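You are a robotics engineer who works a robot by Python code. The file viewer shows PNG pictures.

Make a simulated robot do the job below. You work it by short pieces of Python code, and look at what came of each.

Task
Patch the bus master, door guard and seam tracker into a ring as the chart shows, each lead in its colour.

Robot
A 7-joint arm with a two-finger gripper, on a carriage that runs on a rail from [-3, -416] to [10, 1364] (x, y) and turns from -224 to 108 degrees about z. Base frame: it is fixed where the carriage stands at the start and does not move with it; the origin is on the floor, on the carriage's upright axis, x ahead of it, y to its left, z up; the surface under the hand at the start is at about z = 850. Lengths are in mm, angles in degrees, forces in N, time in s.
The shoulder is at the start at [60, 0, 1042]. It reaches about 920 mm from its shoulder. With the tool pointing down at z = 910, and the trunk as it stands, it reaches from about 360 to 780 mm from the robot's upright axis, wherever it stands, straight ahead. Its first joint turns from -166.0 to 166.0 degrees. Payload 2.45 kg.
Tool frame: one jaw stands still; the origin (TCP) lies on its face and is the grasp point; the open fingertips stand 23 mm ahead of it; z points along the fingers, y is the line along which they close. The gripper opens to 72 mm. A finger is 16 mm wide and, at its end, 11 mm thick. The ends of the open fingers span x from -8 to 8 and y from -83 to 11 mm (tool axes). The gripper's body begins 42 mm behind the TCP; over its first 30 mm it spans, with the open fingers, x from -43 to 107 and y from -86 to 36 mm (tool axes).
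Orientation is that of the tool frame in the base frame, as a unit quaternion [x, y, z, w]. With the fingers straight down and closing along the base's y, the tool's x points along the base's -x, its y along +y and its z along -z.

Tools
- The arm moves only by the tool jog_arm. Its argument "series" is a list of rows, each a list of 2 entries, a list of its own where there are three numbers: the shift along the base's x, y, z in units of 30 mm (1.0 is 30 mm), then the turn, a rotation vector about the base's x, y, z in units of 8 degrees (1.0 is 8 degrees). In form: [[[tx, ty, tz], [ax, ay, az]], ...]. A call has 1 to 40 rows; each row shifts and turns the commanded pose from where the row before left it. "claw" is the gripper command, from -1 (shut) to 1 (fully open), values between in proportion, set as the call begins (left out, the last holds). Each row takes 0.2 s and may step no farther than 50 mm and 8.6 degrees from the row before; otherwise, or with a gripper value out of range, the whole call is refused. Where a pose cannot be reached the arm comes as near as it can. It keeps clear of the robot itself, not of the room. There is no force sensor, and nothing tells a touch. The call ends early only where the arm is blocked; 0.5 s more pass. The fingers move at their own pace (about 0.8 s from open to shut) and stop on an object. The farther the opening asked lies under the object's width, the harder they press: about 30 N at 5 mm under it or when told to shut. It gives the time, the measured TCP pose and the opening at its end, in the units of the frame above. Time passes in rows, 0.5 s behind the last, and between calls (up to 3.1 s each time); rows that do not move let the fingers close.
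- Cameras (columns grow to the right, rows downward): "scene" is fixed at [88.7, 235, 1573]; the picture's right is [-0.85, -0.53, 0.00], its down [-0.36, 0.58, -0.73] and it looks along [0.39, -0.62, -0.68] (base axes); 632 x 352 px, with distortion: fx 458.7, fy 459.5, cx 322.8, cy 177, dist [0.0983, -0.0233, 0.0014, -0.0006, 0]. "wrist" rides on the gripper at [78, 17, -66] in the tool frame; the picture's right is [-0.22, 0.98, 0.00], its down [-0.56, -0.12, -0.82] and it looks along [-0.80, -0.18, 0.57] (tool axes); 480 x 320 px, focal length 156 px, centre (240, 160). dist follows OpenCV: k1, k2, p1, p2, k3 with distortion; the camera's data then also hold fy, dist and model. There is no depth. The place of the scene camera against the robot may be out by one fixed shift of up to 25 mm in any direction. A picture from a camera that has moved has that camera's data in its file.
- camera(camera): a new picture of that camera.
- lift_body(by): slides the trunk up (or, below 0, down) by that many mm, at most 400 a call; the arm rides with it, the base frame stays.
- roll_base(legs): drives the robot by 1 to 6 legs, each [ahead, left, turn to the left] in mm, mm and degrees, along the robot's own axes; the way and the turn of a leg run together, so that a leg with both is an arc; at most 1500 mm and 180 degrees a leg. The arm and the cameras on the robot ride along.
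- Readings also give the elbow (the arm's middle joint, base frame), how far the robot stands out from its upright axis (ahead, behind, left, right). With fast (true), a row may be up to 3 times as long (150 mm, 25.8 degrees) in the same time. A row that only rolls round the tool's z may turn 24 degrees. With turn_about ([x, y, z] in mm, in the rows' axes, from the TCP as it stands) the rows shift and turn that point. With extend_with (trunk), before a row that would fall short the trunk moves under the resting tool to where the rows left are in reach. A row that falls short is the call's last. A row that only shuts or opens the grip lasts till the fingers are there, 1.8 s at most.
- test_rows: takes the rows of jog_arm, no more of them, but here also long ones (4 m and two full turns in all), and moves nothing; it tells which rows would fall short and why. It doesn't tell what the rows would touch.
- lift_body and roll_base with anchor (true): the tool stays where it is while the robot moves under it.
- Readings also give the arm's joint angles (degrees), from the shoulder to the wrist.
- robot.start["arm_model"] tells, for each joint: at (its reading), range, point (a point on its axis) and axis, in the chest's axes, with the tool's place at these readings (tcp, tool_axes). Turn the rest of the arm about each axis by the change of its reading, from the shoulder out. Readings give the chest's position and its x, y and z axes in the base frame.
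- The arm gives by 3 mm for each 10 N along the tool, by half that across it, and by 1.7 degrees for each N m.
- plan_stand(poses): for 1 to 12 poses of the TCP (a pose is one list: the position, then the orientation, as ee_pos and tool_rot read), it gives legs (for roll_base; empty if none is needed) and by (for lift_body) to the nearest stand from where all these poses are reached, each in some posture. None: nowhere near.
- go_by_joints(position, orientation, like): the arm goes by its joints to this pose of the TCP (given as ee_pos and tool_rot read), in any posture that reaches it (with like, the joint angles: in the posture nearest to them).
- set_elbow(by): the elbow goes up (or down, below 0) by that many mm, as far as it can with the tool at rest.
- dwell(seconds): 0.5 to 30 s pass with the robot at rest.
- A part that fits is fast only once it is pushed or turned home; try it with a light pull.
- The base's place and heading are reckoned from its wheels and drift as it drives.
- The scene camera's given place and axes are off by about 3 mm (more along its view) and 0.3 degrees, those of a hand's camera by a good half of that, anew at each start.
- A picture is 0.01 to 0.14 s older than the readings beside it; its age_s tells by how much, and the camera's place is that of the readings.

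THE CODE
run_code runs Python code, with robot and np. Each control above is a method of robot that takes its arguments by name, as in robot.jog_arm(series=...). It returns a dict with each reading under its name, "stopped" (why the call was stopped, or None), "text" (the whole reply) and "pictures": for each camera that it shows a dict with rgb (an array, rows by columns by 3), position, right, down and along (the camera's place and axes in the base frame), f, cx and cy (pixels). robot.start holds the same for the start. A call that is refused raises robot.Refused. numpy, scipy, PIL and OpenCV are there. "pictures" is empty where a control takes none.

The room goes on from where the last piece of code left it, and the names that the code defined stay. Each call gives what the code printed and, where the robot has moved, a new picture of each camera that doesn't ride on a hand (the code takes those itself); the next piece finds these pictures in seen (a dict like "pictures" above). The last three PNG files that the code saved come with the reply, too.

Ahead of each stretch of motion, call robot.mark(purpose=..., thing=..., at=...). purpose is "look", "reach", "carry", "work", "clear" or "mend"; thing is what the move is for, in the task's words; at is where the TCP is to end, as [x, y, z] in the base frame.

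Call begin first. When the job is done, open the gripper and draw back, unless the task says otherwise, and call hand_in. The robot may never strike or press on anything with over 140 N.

Request:
begin()

```text
The code runs in /workdir/runs/start0.
clock: 0.0
ee_pos: [317.9, -351.4, 1206.4]
tool_rot: [0.0, 1.0, 0.001, 0.0]
gripper_width: 71.8
joint angles: [-70.4, -29.0, -97.2, 93.9, -59.7, 99.9, -54.8]
elbow: [24.9, -203.6, 1393.0]
trunk travel left (down, up): [-525.0, 65.0]
robot x, y, heading: [-3.0, 1.1, 0.1]
stands out: [383.0, 228.0, 1575.0, 626.0]
chest position: [1.4, -0.2, 1041.6]
chest axes: [[1.0, 0.0, 0.0], [0.0, 1.0, 0.0], [0.0, 0.0, 1.0]]
at 0 s; pictures: scene
```

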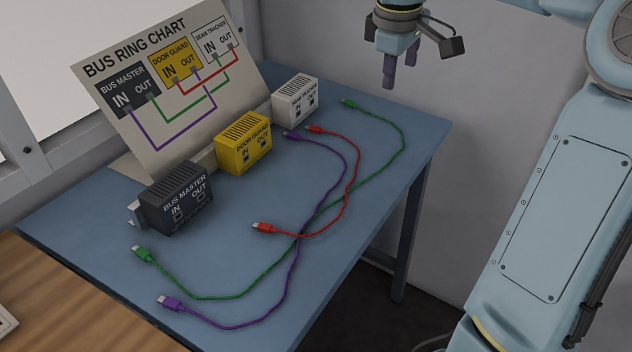

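```python
import pprint, cv2
from PIL import Image
for k,v in robot.start.items():
    if k!='pictures': print(k, ':', v)
p=robot.start['pictures']
for c,d in p.items():
    print(c,{k:(v if k!='rgb' else v.shape) for k,v in d.items()})
im=p['scene']['rgb']
Image.fromarray(im).resize((632*3,352*3),Image.LANCZOS).save('s0.png')
w=robot.camera(camera='wrist')
print(w['text'])
d=w['pictures']['wrist']
print({k:(v if k!='rgb' else v.shape) for k,v in d.items()})
Image.fromarray(d['rgb']).resize((480*3,320*3),Image.LANCZOS).save('w0.png')
```

```text
stopped : None
text : clock: 0.0
ee_pos: [317.9, -351.4, 1206.4]
tool_rot: [0.0, 1.0, 0.001, 0.0]
gripper_width: 71.8
joint angles: [-70.4, -29.0, -97.2, 93.9, -59.7, 99.9, -54.8]
elbow: [24.9, -203.6, 1393.0]
trunk travel left (down, up): [-525.0, 65.0]
robot x, y, heading: [-3.0, 1.1, 0.1]
stands out: [383.0, 228.0, 1575.0, 626.0]
chest position: [1.4, -0.2, 1041.6]
chest axes: [[1.0, 0.0, 0.0], [0.0, 1.0, 0.0], [0.0, 0.0, 1.0]]
clock : 0.0
ee_pos : [317.9, -351.4, 1206.4]
tool_rot : [0.0, 1.0, 0.001, 0.0]
gripper_width : 71.8
joint angles : [-70.4, -29.0, -97.2, 93.9, -59.7, 99.9, -54.8]
elbow : [24.9, -203.6, 1393.0]
trunk travel left (down, up) : [-525.0, 65.0]
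robot x, y, heading : [-3.0, 1.1, 0.1]
stands out : [383.0, 228.0, 1575.0, 626.0]
chest position : [1.4, -0.2, 1041.6]
chest axes : [[1.0, 0.0, 0.0], [0.0, 1.0, 0.0], [0.0, 0.0, 1.0]]
arm_model : {'at': [-70.39, -29.04, -97.24, 93.93, -59.75, 99.87, -54.8], 'range': [[-164.0, 164.0], [-84.0, 118.0], [-147.0, 147.0], [2.0, 147.0], [-164.0, 164.0], [-164.0, 164.0], [-172.0, 172.0]], 'point': [[60.0, 0.0, -168.4], [60.0, 0.0, 0.0], [40.2, -55.7, 106.4], [28.2, -202.3, 352.5], [118.4, -262.9, 373.2], [318.2, -352.0, 346.5], [318.3, -352.0, 276.5]], 'axis': [[0.0, 0.0, -1.0], [-0.942, 0.3356, 0.0], [-0.1629, -0.4573, 0.8743], [0.4098, 0.7747, 0.4816], [0.9066, -0.4043, -0.121], [0.7078, 0.4994, -0.4997], [0.0007, 0.0, -1.0]], 'slides': [False, False, False, False, False, False, False], 'tcp': [318.3, -352.0, 164.9], 'tool_axes': [[-1.0, -0.0004, -0.0007], [-0.0004, 1.0, 0.0], [0.0007, 0.0, -1.0]]}
scene {'position': array([  88.7,  235. , 1573. ]), 'right': array([-0.8477, -0.5305,  0.    ]), 'down': array([-0.3608,  0.5765, -0.7331]), 'along': array([ 0.389 , -0.6214, -0.6801]), 'f': 458.7, 'cx': 322.8, 'cy': 177.0, 'fy': 459.5, 'dist': array([ 0.0983, -0.0233,  0.0014, -0.0006,  0.    ]), 'model': 'radial', 'age_s': 0.017, 'rgb': (352, 632, 3)}
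wrist {'position': array([ 242.1, -335.6, 1271.2]), 'right': array([2.173e-01, 9.761e-01, 3.000e-04]), 'down': array([ 0.5589, -0.1247,  0.8198]), 'along': array([ 0.8002, -0.178 , -0.5726]), 'f': 156.2, 'cx': 240.0, 'cy': 160.0, 'age_s': 0.03, 'rgb': (320, 480, 3)}
taken
{'position': array([ 242.1, -335.6, 1271.2]), 'right': array([2.173e-01, 9.761e-01, 3.000e-04]), 'down': array([ 0.5589, -0.1247,  0.8198]), 'along': array([ 0.8002, -0.178 , -0.5726]), 'f': 156.2, 'cx': 240.0, 'cy': 160.0, 'age_s': 0.03, 'rgb': (320, 480, 3)}
at 0 s; pictures: s0.png, w0.png
```

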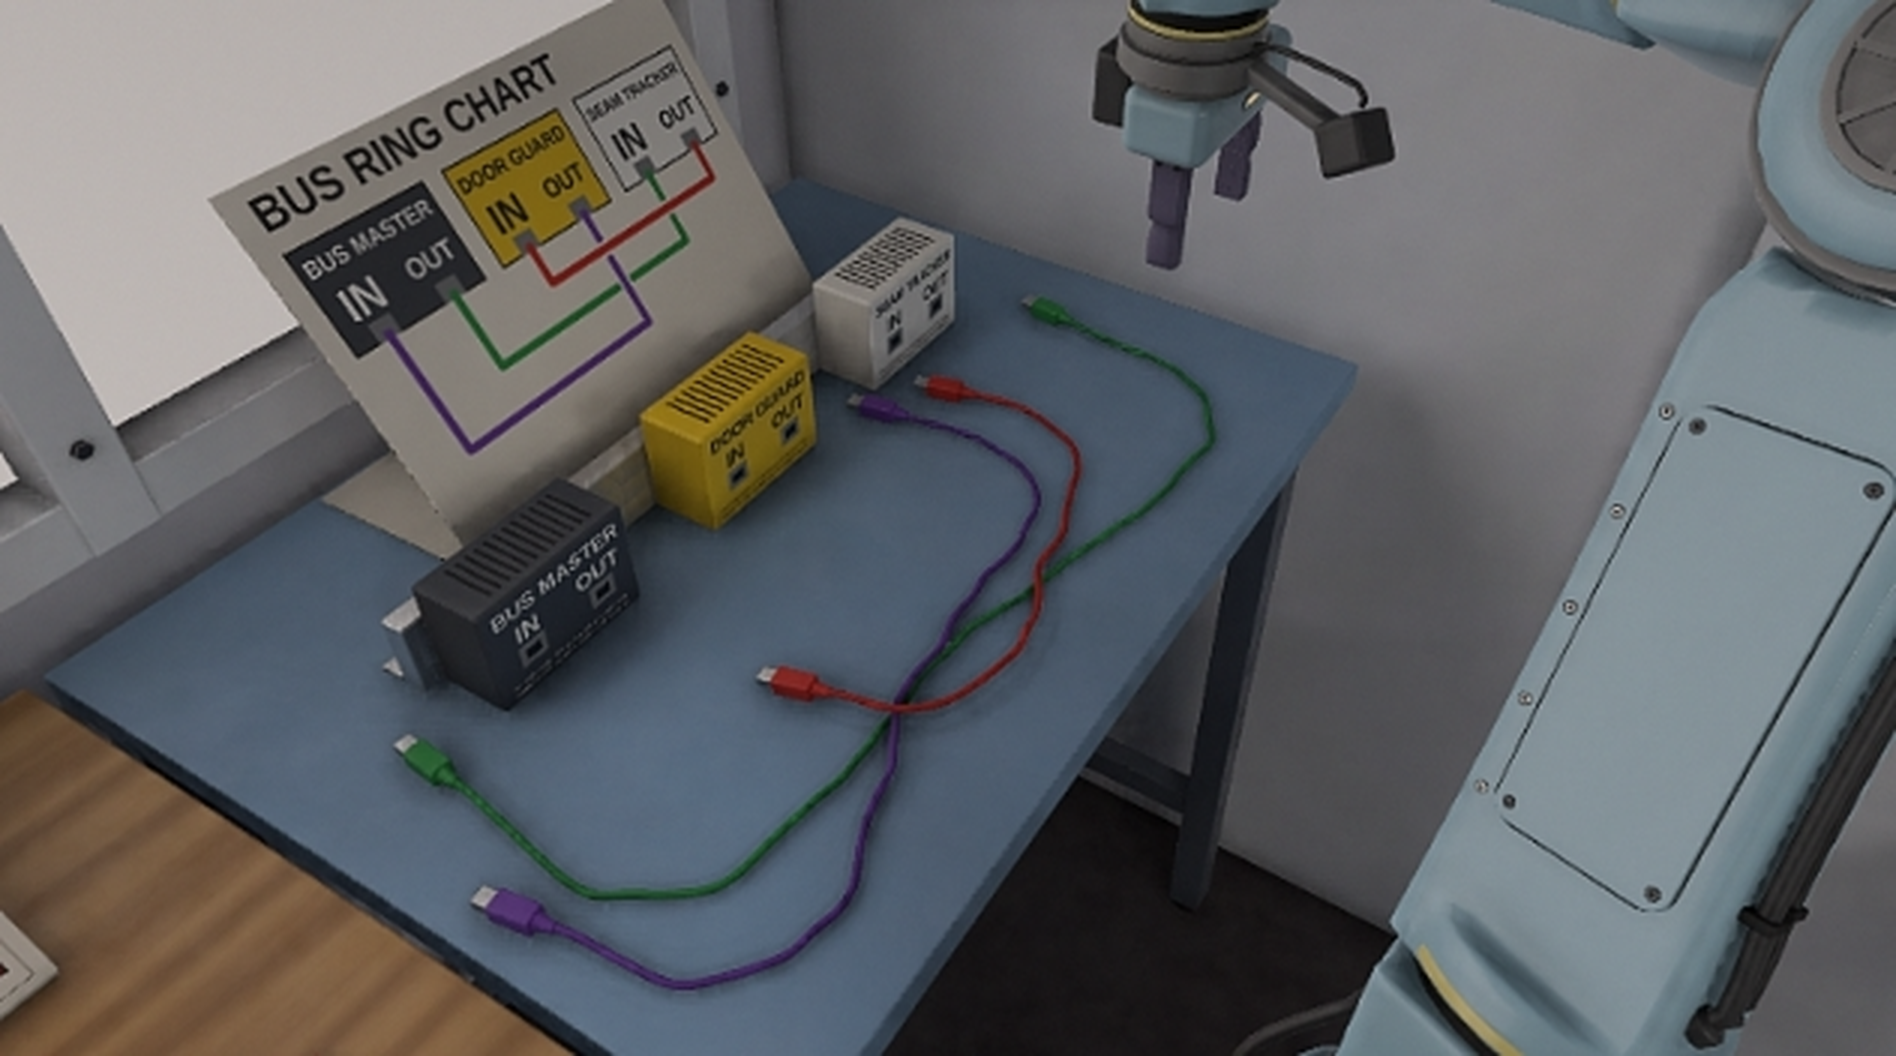

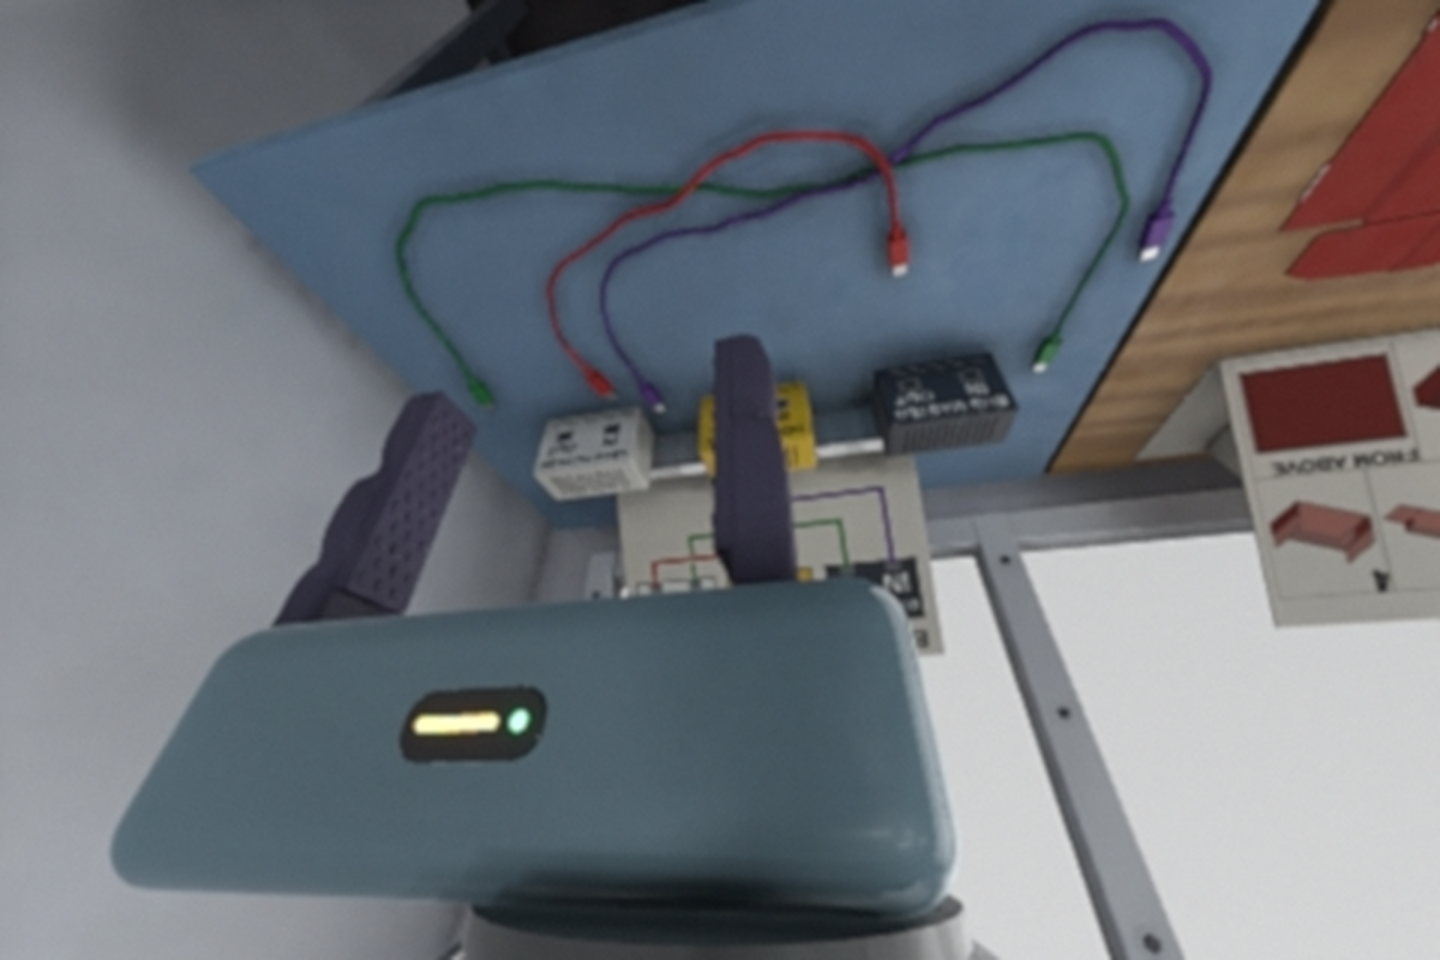

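```python
from PIL import ImageDraw
S0=robot.start['pictures']['scene']; W0=d
def crop(pic,box,s,name,grid=10):
    im=Image.fromarray(pic['rgb'] if isinstance(pic,dict) else pic).crop(box)
    im=im.resize((im.width*s,im.height*s),Image.BICUBIC)
    dr=ImageDraw.Draw(im)
    if grid:
        for x in range((box[0]//grid+1)*grid,box[2],grid):
            X=(x-box[0]+.5)*s; dr.line([X,0,X,8],fill=(255,255,0)); dr.text((X+2,8),str(x),fill=(255,255,0))
        for y in range((box[1]//grid+1)*grid,box[3],grid):
            Y=(y-box[1]+.5)*s; dr.line([0,Y,8,Y],fill=(255,255,0)); dr.text((10,Y-5),str(y),fill=(255,255,0))
    if name: im.save(name)
    return im
crop(S0,(120,150,290,320),8,'a.png')
crop(S0,(205,60,375,190),8,'b.png')
crop(W0,(140,70,400,190),6,'c.png')
```

```text
at 0 s; pictures: a.png, b.png, c.png
```

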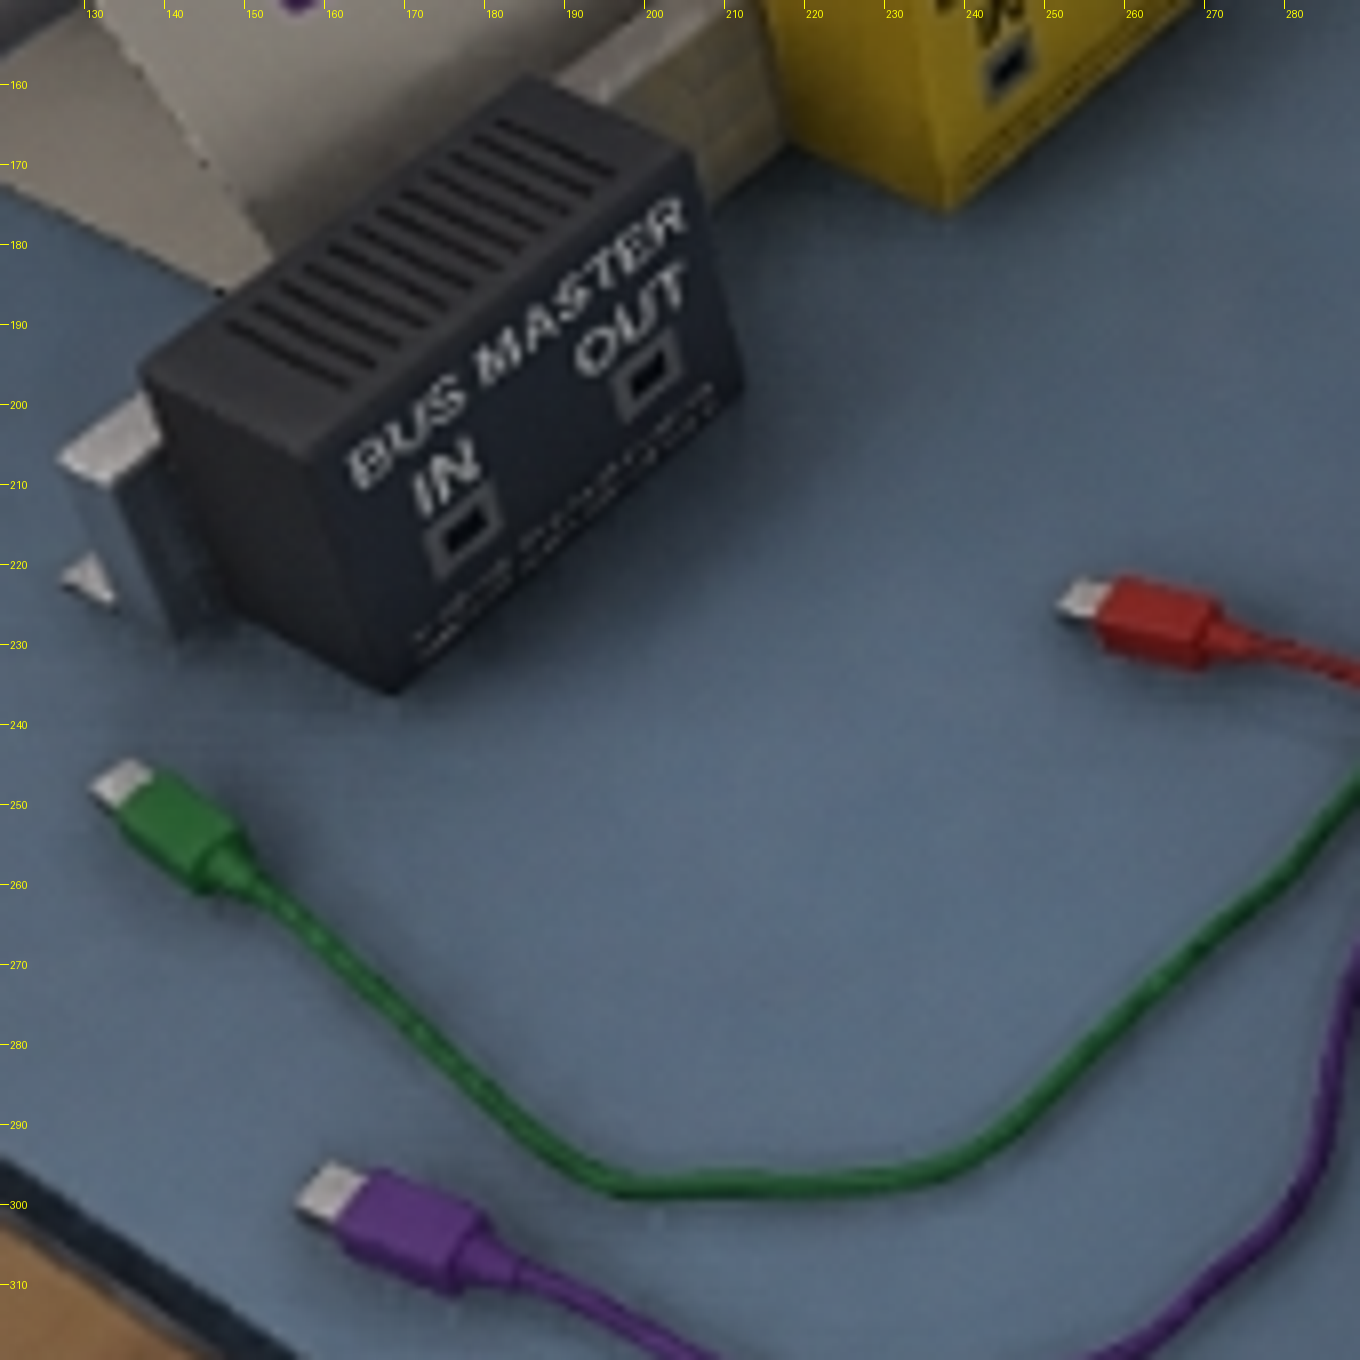

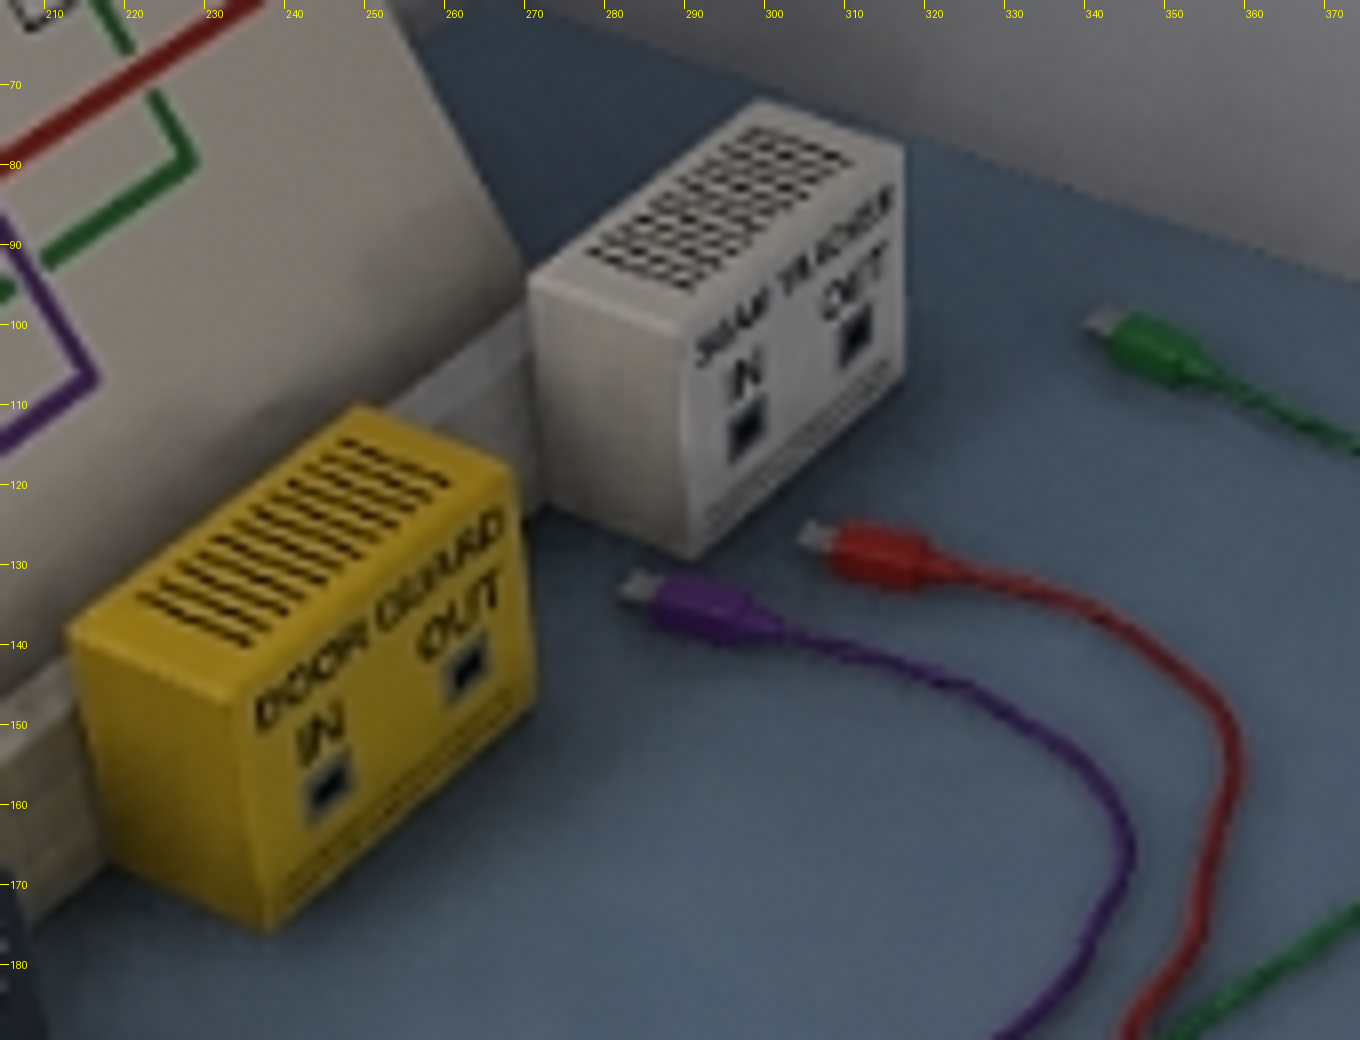

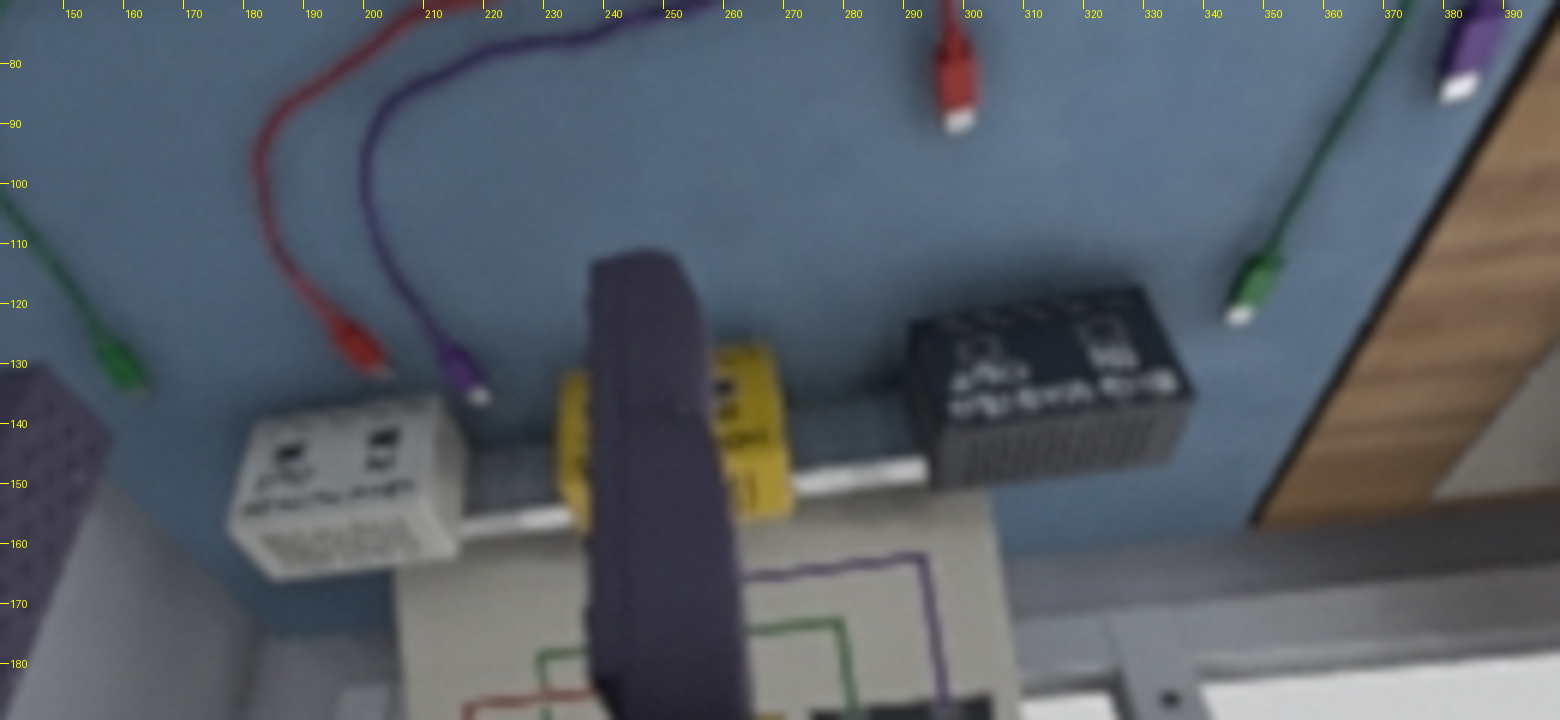

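```python
from scipy.spatial.transform import Rotation as Rot
from scipy.optimize import least_squares
np.set_printoptions(precision=2,suppress=True,linewidth=150)
def Rc(p): return np.array([p['right'],p['down'],p['along']]).T
def ray(p,uv):
    uv=np.array(uv,float)
    if 'dist' in p:
        K=np.array([[p['f'],0,p['cx']],[0,p['fy'],p['cy']],[0,0,1]])
        x=cv2.undistortPoints(uv.reshape(1,1,2),K,np.array(p['dist'])).ravel()
    else: x=(uv+0.5-[p['cx'],p['cy']])/p['f']
    v=Rc(p)@np.array([x[0],x[1],1]); return v/np.linalg.norm(v)
def proj(p,X,sh=np.zeros(3)):
    X=np.atleast_2d(np.array(X,float)); c=(X-p['position']-sh)@Rc(p)
    x=c[:,:2]/c[:,2:]
    if 'dist' in p:
        k1,k2,p1,p2,k3=p['dist']; r2=(x**2).sum(1); a,b=x[:,0],x[:,1]
        rad=1+k1*r2+k2*r2**2
        u=a*rad+2*p1*a*b+p2*(r2+2*a*a); v=b*rad+p1*(r2+2*b*b)+2*p2*a*b
        return np.c_[u*p['f']+p['cx'],v*p['fy']+p['cy']].squeeze()
    return (x*p['f']+[p['cx']-.5,p['cy']-.5]).squeeze()
def onz(p,uv,z,sh=np.zeros(3)):
    r=ray(p,uv); o=p['position']+sh; return o+r*(z-o[2])/r[2]
def tri(obs):
    A=np.zeros((3,3));b=np.zeros(3)
    for o,r in obs:
        M=np.eye(3)-np.outer(r,r);A+=M;b+=M@o
    X=np.linalg.solve(A,b)
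    return X,[np.linalg.norm(np.cross(X-o,r)) for o,r in obs]
pts={'gL':((134.6,247.2),(346,121.7)),'pL':((161,298.3),(382.6,83.8)),'rL':((255,224.3),(299.3,89.3)),
'pR':((284.5,133),(219.2,135.4)),'rR':((306.5,126.5),(203.5,131.3)),'gR':((342.3,99.6),(163,134)),
'Min':((177.3,216.2),(323,124.8)),'Mout':((200.4,196),(302.5,128)),'Din':((245.6,157.8),(259.8,134)),'Sin':((297.7,112.8),(203.3,143)),'Sout':((311.3,101.2),(187.6,144.8)),
'corner':((452,122),(64,56))}
for k,(a,b) in pts.items():
    print(k,*tri([(S0['position'],ray(S0,a)),(W0['position'],ray(W0,b))]), onz(S0,a,855),onz(W0,b,855))
# fingertips
tcp=np.array(robot.start['ee_pos'])
for off in [(0,5.5,-23),(0,-77.5,-23)]:
    print(proj(S0,tcp+off),proj(W0,tcp+off))
crop(S0,(350,0,480,100),10,'a.png')
```

```text
gL [692.62 -53.64 855.3 ] [np.float64(8.194110133720518), np.float64(8.194110133720343)] [703.56 -57.1  855.  ] [681.15 -56.06 855.  ]
pL [563.58  -0.47 856.99] [np.float64(8.259116480300403), np.float64(8.2591164803003)] [574.88  -3.14 855.  ] [554.76  -2.22 855.  ]
rL [ 532.93 -222.92  853.53] [np.float64(8.47262087299789), np.float64(8.47262087299812)] [ 542.02 -225.29  855.  ] [ 521.75 -224.25  855.  ]
pR [ 669.64 -513.    845.12] [np.float64(6.99496906176202), np.float64(6.994969061762052)] [ 670.39 -509.28  855.  ] [ 650.32 -505.63  855.  ]
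rR [ 634.27 -563.52  847.32] [np.float64(7.78956756532309), np.float64(7.789567565323068)] [ 637.98 -562.36  855.  ] [ 617.03 -555.32  855.  ]
gR [ 624.66 -734.28  836.5 ] [np.float64(9.23734755964882), np.float64(9.237347559648576)] [ 622.07 -720.14  855.  ] [ 597.01 -710.05  855.  ]
Min [ 663.6  -141.32  879.34] [np.float64(7.042373884835865), np.float64(7.042373884835936)] [ 693.19 -158.29  855.  ] [ 679.06 -130.69  855.  ]
Mout [ 663.99 -207.21  879.56] [np.float64(7.2796776260137595), np.float64(7.2796776260137)] [ 694.08 -227.37  855.  ] [ 679.36 -199.74  855.  ]
Din [ 663.27 -354.27  878.12] [np.float64(7.689496875081216), np.float64(7.689496875080951)] [ 692.56 -380.09  855.  ] [ 676.45 -353.74  855.  ]
Sin [ 673.37 -578.96  868.01] [np.float64(6.250056879684163), np.float64(6.250056879684036)] [ 692.1  -601.05  855.  ] [ 678.21 -582.47  855.  ]
Sout [ 676.98 -650.17  862.02] [np.float64(6.90531324808203), np.float64(6.9053132480821935)] [ 691.41 -667.35  855.  ] [ 674.66 -649.8   855.  ]
corner [ 311.92 -748.69  880.47] [np.float64(5.880316663698967), np.float64(5.88031666369894)] [ 324.83 -779.88  855.  ] [ 311.35 -780.11  855.  ]
[396.2   91.81] [248.35 120.26]
[418.05  68.38] [148.1  137.48]
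at 0 s; pictures: a.png
```

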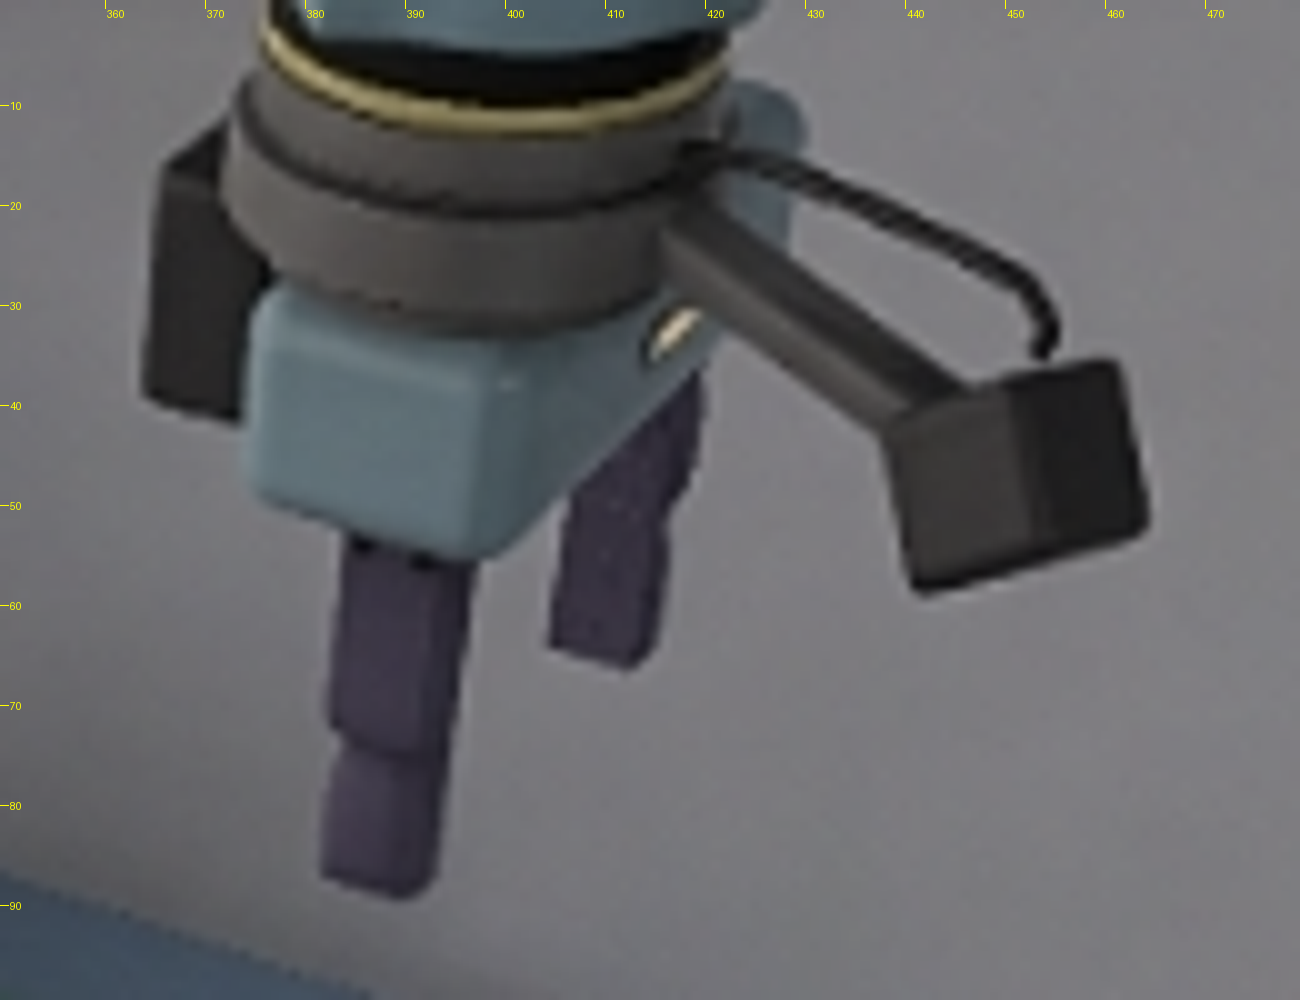

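```python
def adj(p,dp,dr):
    q=dict(p); R=Rot.from_rotvec(np.radians(dr)).as_matrix()
    q['position']=p['position']+dp
    for k in('right','down','along'): q[k]=R@p[k]
    return q
fing=[((8,11,-23),(381.5,87.4)),((-8,11,-23),(390.7,89.8)),((8,-72,-23),(404.2,64.4)),((-8,-72,-23),(412.7,66.8))]
names=[k for k in pts if k!='corner']
def res(x):
    S=adj(S0,x[:3],x[3:6]);W=adj(W0,x[6:9],x[9:12]);zp,zq=x[12],x[13];P=x[14:].reshape(-1,2)
    r=[x[:3]/15,x[3:6]/.3,x[6:9]/1.5,x[9:12]/.2,[(zp-857)/8]]
    for k,xy in zip(names,P):
        X=np.r_[xy,zp if k[0] in 'gpr' else zq]
        r+=[(proj(S,X)-pts[k][0])/.6,(proj(W,X)-pts[k][1])/.6]
    for o,uv in fing: r.append((proj(S,tcp+o)-uv)/.7)
    return np.concatenate(r)
x0=np.r_[np.zeros(12),855,880,np.array([onz(W0,pts[k][1],855)[:2] for k in names]).ravel()]
o=least_squares(res,x0);x=o.x
print(x[:14],o.cost)
for k,xy in zip(names,x[14:].reshape(-1,2)):print(k,xy)
print(o.fun)
SA=adj(S0,x[:3],x[3:6])
cov=np.linalg.inv(o.jac.T@o.jac);print(np.sqrt(np.diag(cov))[:18])
```

```text
[-13.69  -0.04  -2.54   0.04   0.14  -0.05   0.31   0.04   0.29  -0.02  -0.06  -0.   854.81 880.46] 3.1347824073907966
gL [683.89 -55.4 ]
pL [556.37  -1.79]
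rL [ 523.62 -223.34]
pR [ 651.13 -505.47]
rR [ 618.41 -556.89]
gR [ 601.16 -713.06]
Min [ 652.89 -142.6 ]
Mout [ 653.28 -208.29]
Din [ 651.18 -353.86]
Sin [ 651.41 -566.97]
Sout [ 649.99 -630.47]
[-0.91 -0.   -0.17  0.12  0.48 -0.16  0.21  0.02  0.19 -0.09 -0.3  -0.01 -0.27  0.1   0.22 -0.05  0.37  0.07  0.18 -0.09  0.17  0.27 -0.24  0.48
  0.23 -0.03 -0.26  0.14 -0.3  -0.27  0.3  -0.46  0.01  0.25  0.65 -0.12  0.93 -0.04 -0.43  0.32 -0.35 -0.12 -0.03 -0.14 -0.25 -0.21  0.39 -0.53
  0.02 -0.12 -0.35  0.09 -0.53  0.23 -0.21  0.36  0.02 -0.17 -0.24 -0.01  0.55 -0.24 -0.32  0.34 -0.1 ]
[4.15 6.71 5.48 0.2  0.22 0.21 1.35 1.45 1.38 0.17 0.16 0.17 5.33 5.15 6.06 4.07 4.39 4.49]
at 0 s; pictures: none, as the robot has not moved
```

```python
def ortho(p,o,ex,ey,w,h,s,name=None,grid=0,lab=None):
    # image: col -> ex, row -> ey ; s px per mm
    u,v=np.meshgrid((np.arange(int(w*s))+.5)/s,(np.arange(int(h*s))+.5)/s)
    X=np.array(o,float)+u[...,None]*np.array(ex,float)+v[...,None]*np.array(ey,float)
    m=proj(p,X.reshape(-1,3)).reshape(*u.shape,2).astype(np.float32)
    im=Image.fromarray(cv2.remap(p['rgb'],m[...,0],m[...,1],cv2.INTER_CUBIC))
    if grid:
        dr=ImageDraw.Draw(im)
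        ia=int(np.argmax(np.abs(ex)));ib=int(np.argmax(np.abs(ey)))
        for t in range(-2000,2000,grid):
            a=(t-o[ia])/ex[ia]*s
            if 0<=a<im.width: dr.line([a,0,a,8],fill=(255,255,0)); dr.text((a+2,8),str(t),fill=(255,255,0))
            b=(t-o[ib])/ey[ib]*s
            if 0<=b<im.height: dr.line([0,b,8,b],fill=(255,255,0)); dr.text((10,b-5),str(t),fill=(255,255,0))
            if 0<=a<im.width:
                for t2 in range(-2000,2000,grid):
                    b2=(t2-o[ib])/ey[ib]*s
                    if 0<=b2<im.height: dr.point([a,b2],fill=(255,255,0))
    if name: im.save(name)
    return im
ortho(SA,(800,100,853),(0,-1,0),(-1,0,0),920,520,2,'a.png',50)
ortho(W0,(800,100,853),(0,-1,0),(-1,0,0),920,520,2,'b.png',50)
ortho(SA,(652,-90,950),(0,-1,0),(0,0,-1),600,120,3,'c.png',20)
```

```text
at 0 s; pictures: a.png, b.png, c.png
```

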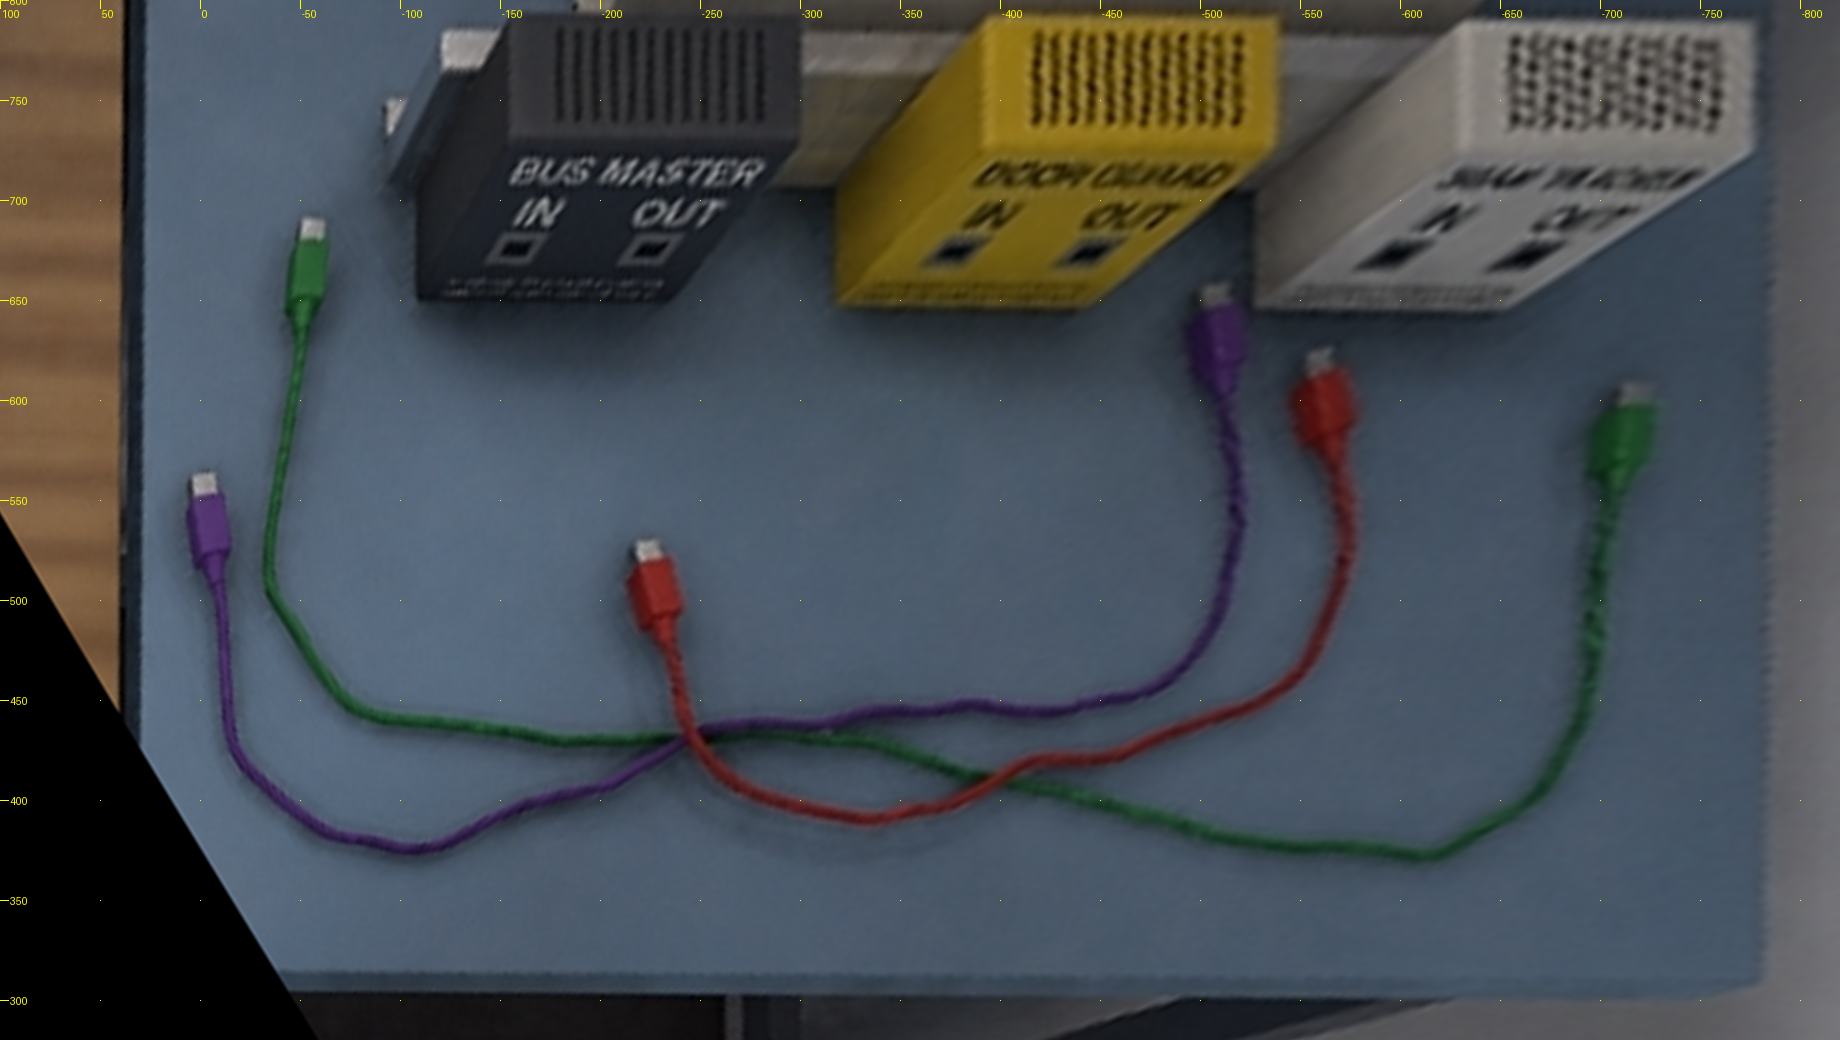

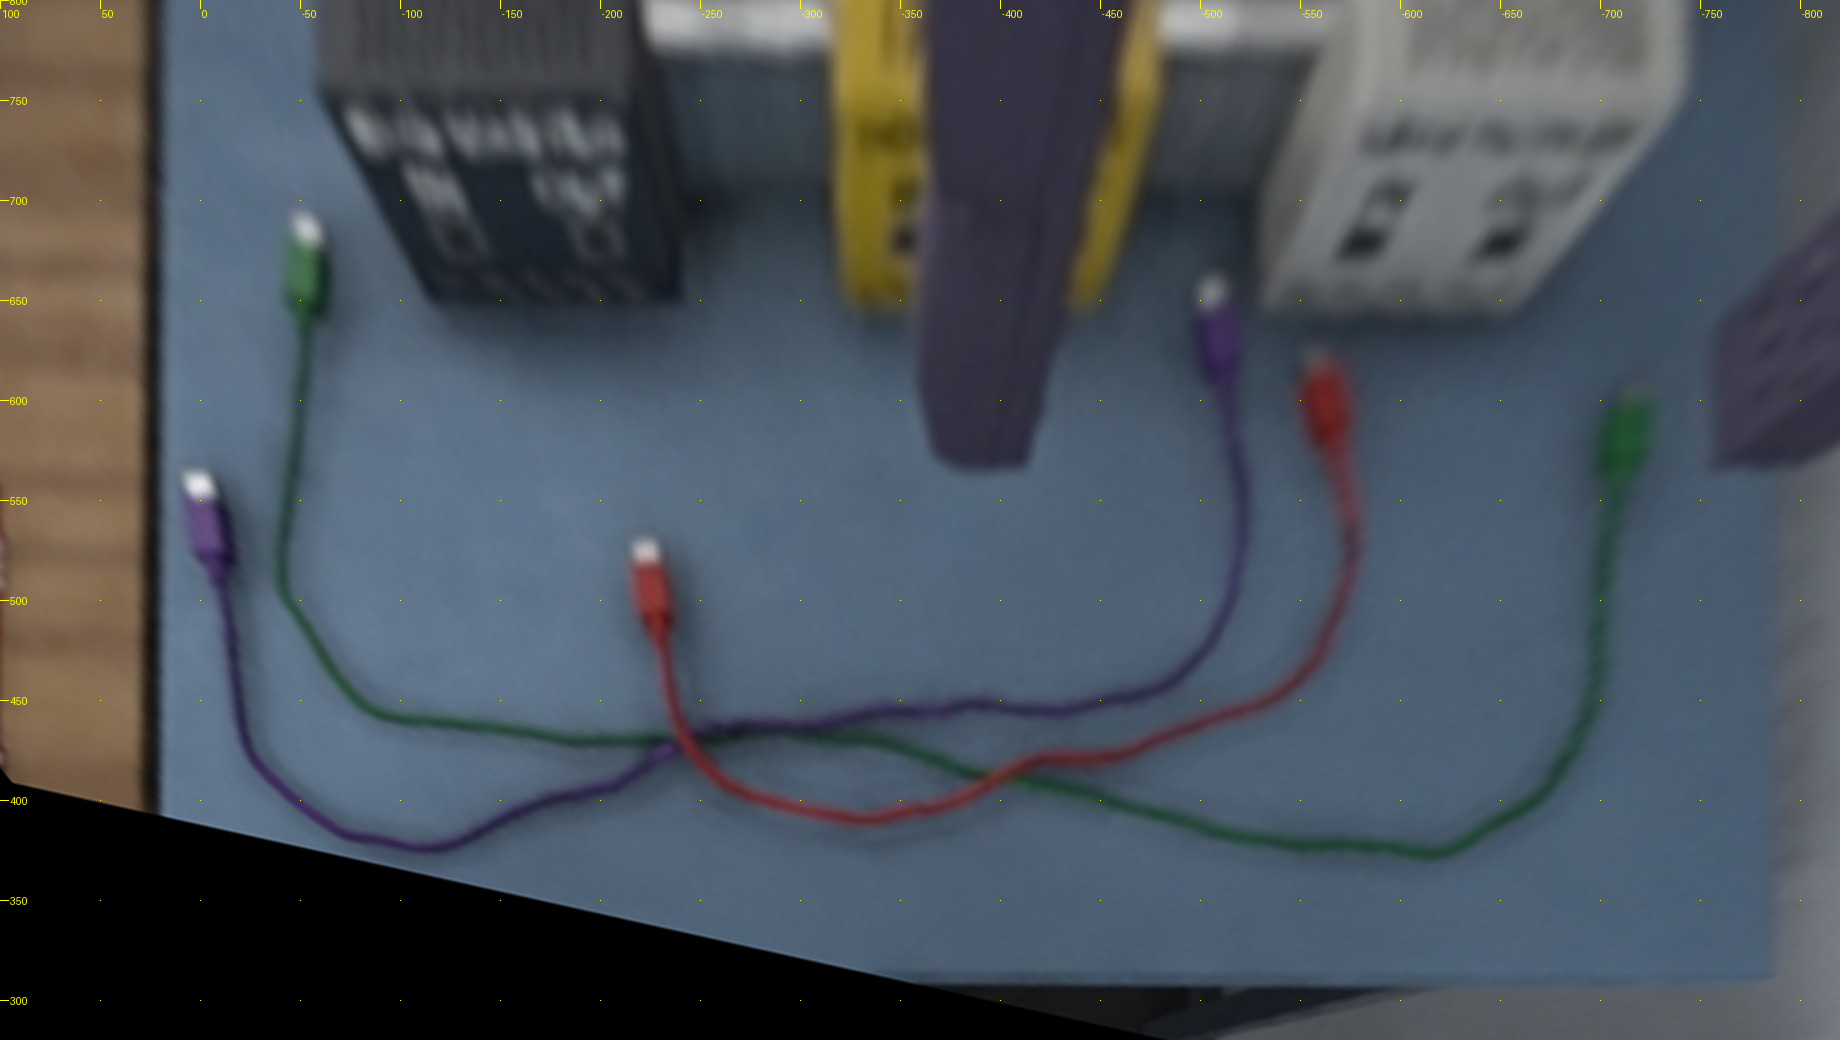

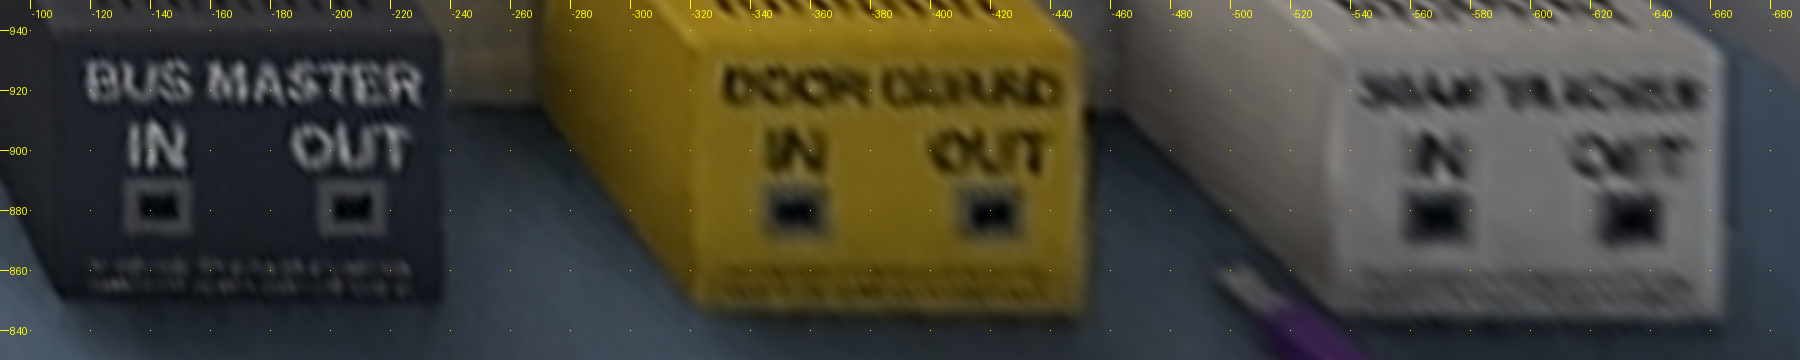

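```python
for uv in [(1090/3,777/3),(1230/3,850/3),(1390/3,935/3)]: print(onz(SA,uv,0))
def tR(yaw=0,tilt=20,roll=0):
    R0=Rot.from_quat([0,1,0,0])
    return Rot.from_euler('z',yaw,degrees=True)*Rot.from_euler('x',roll,degrees=True)*Rot.from_euler('y',-tilt,degrees=True)*R0
print(tR().as_matrix())
P=[(535,8,875,5),(660,-44,875,-5),(500,-215,875,5),(622,-497,875,4),(592,-550,875,8),(575,-700,875,-8),(628,-133,900,0),(628,-623,900,0)]
poses=[list(p[:3])+list(tR(p[3]).as_quat()) for p in P]
r=robot.plan_stand(poses=poses);print(r['text'])
crop(S0,(330,200,480,330),8,'a.png')
im=crop(S0,(350,0,480,100),10,None)
dr=ImageDraw.Draw(im)
Rt=Rot.from_quat(robot.start['tool_rot'])
def drawbox(dr,p,box,s,lo,hi,R,t,col):
    C=np.array([[a,b,c] for a in(lo[0],hi[0]) for b in(lo[1],hi[1]) for c in(lo[2],hi[2])],float)
    U=(proj(p,R.apply(C)+t)-box[:2]+.5)*s
    for i in range(8):
        for j in(1,2,4):
            if not i&j: dr.line([*U[i],*U[i|j]],fill=col)
drawbox(dr,SA,np.array((350,0)),10,(-43,-86,-72),(107,36,-42),Rt,tcp,(255,0,0))
drawbox(dr,SA,np.array((350,0)),10,(-18,-86,-72),(18,36,-42),Rt,tcp,(0,255,0))
drawbox(dr,SA,np.array((350,0)),10,(-8,0,-42),(8,11,23),Rt,tcp,(0,255,255))
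im.save('b.png')
```

```text
[ 554.64 -859.39    0.  ]
[ 341.21 -854.31    0.  ]
[ 122.29 -847.7     0.  ]
[[-0.94  0.    0.34]
 [ 0.    1.    0.  ]
 [-0.34  0.   -0.94]]
legs: [[-2.2, -306.9, 0.0]]
by: 0.0
at 0 s; pictures: scene, a.png, b.png
```

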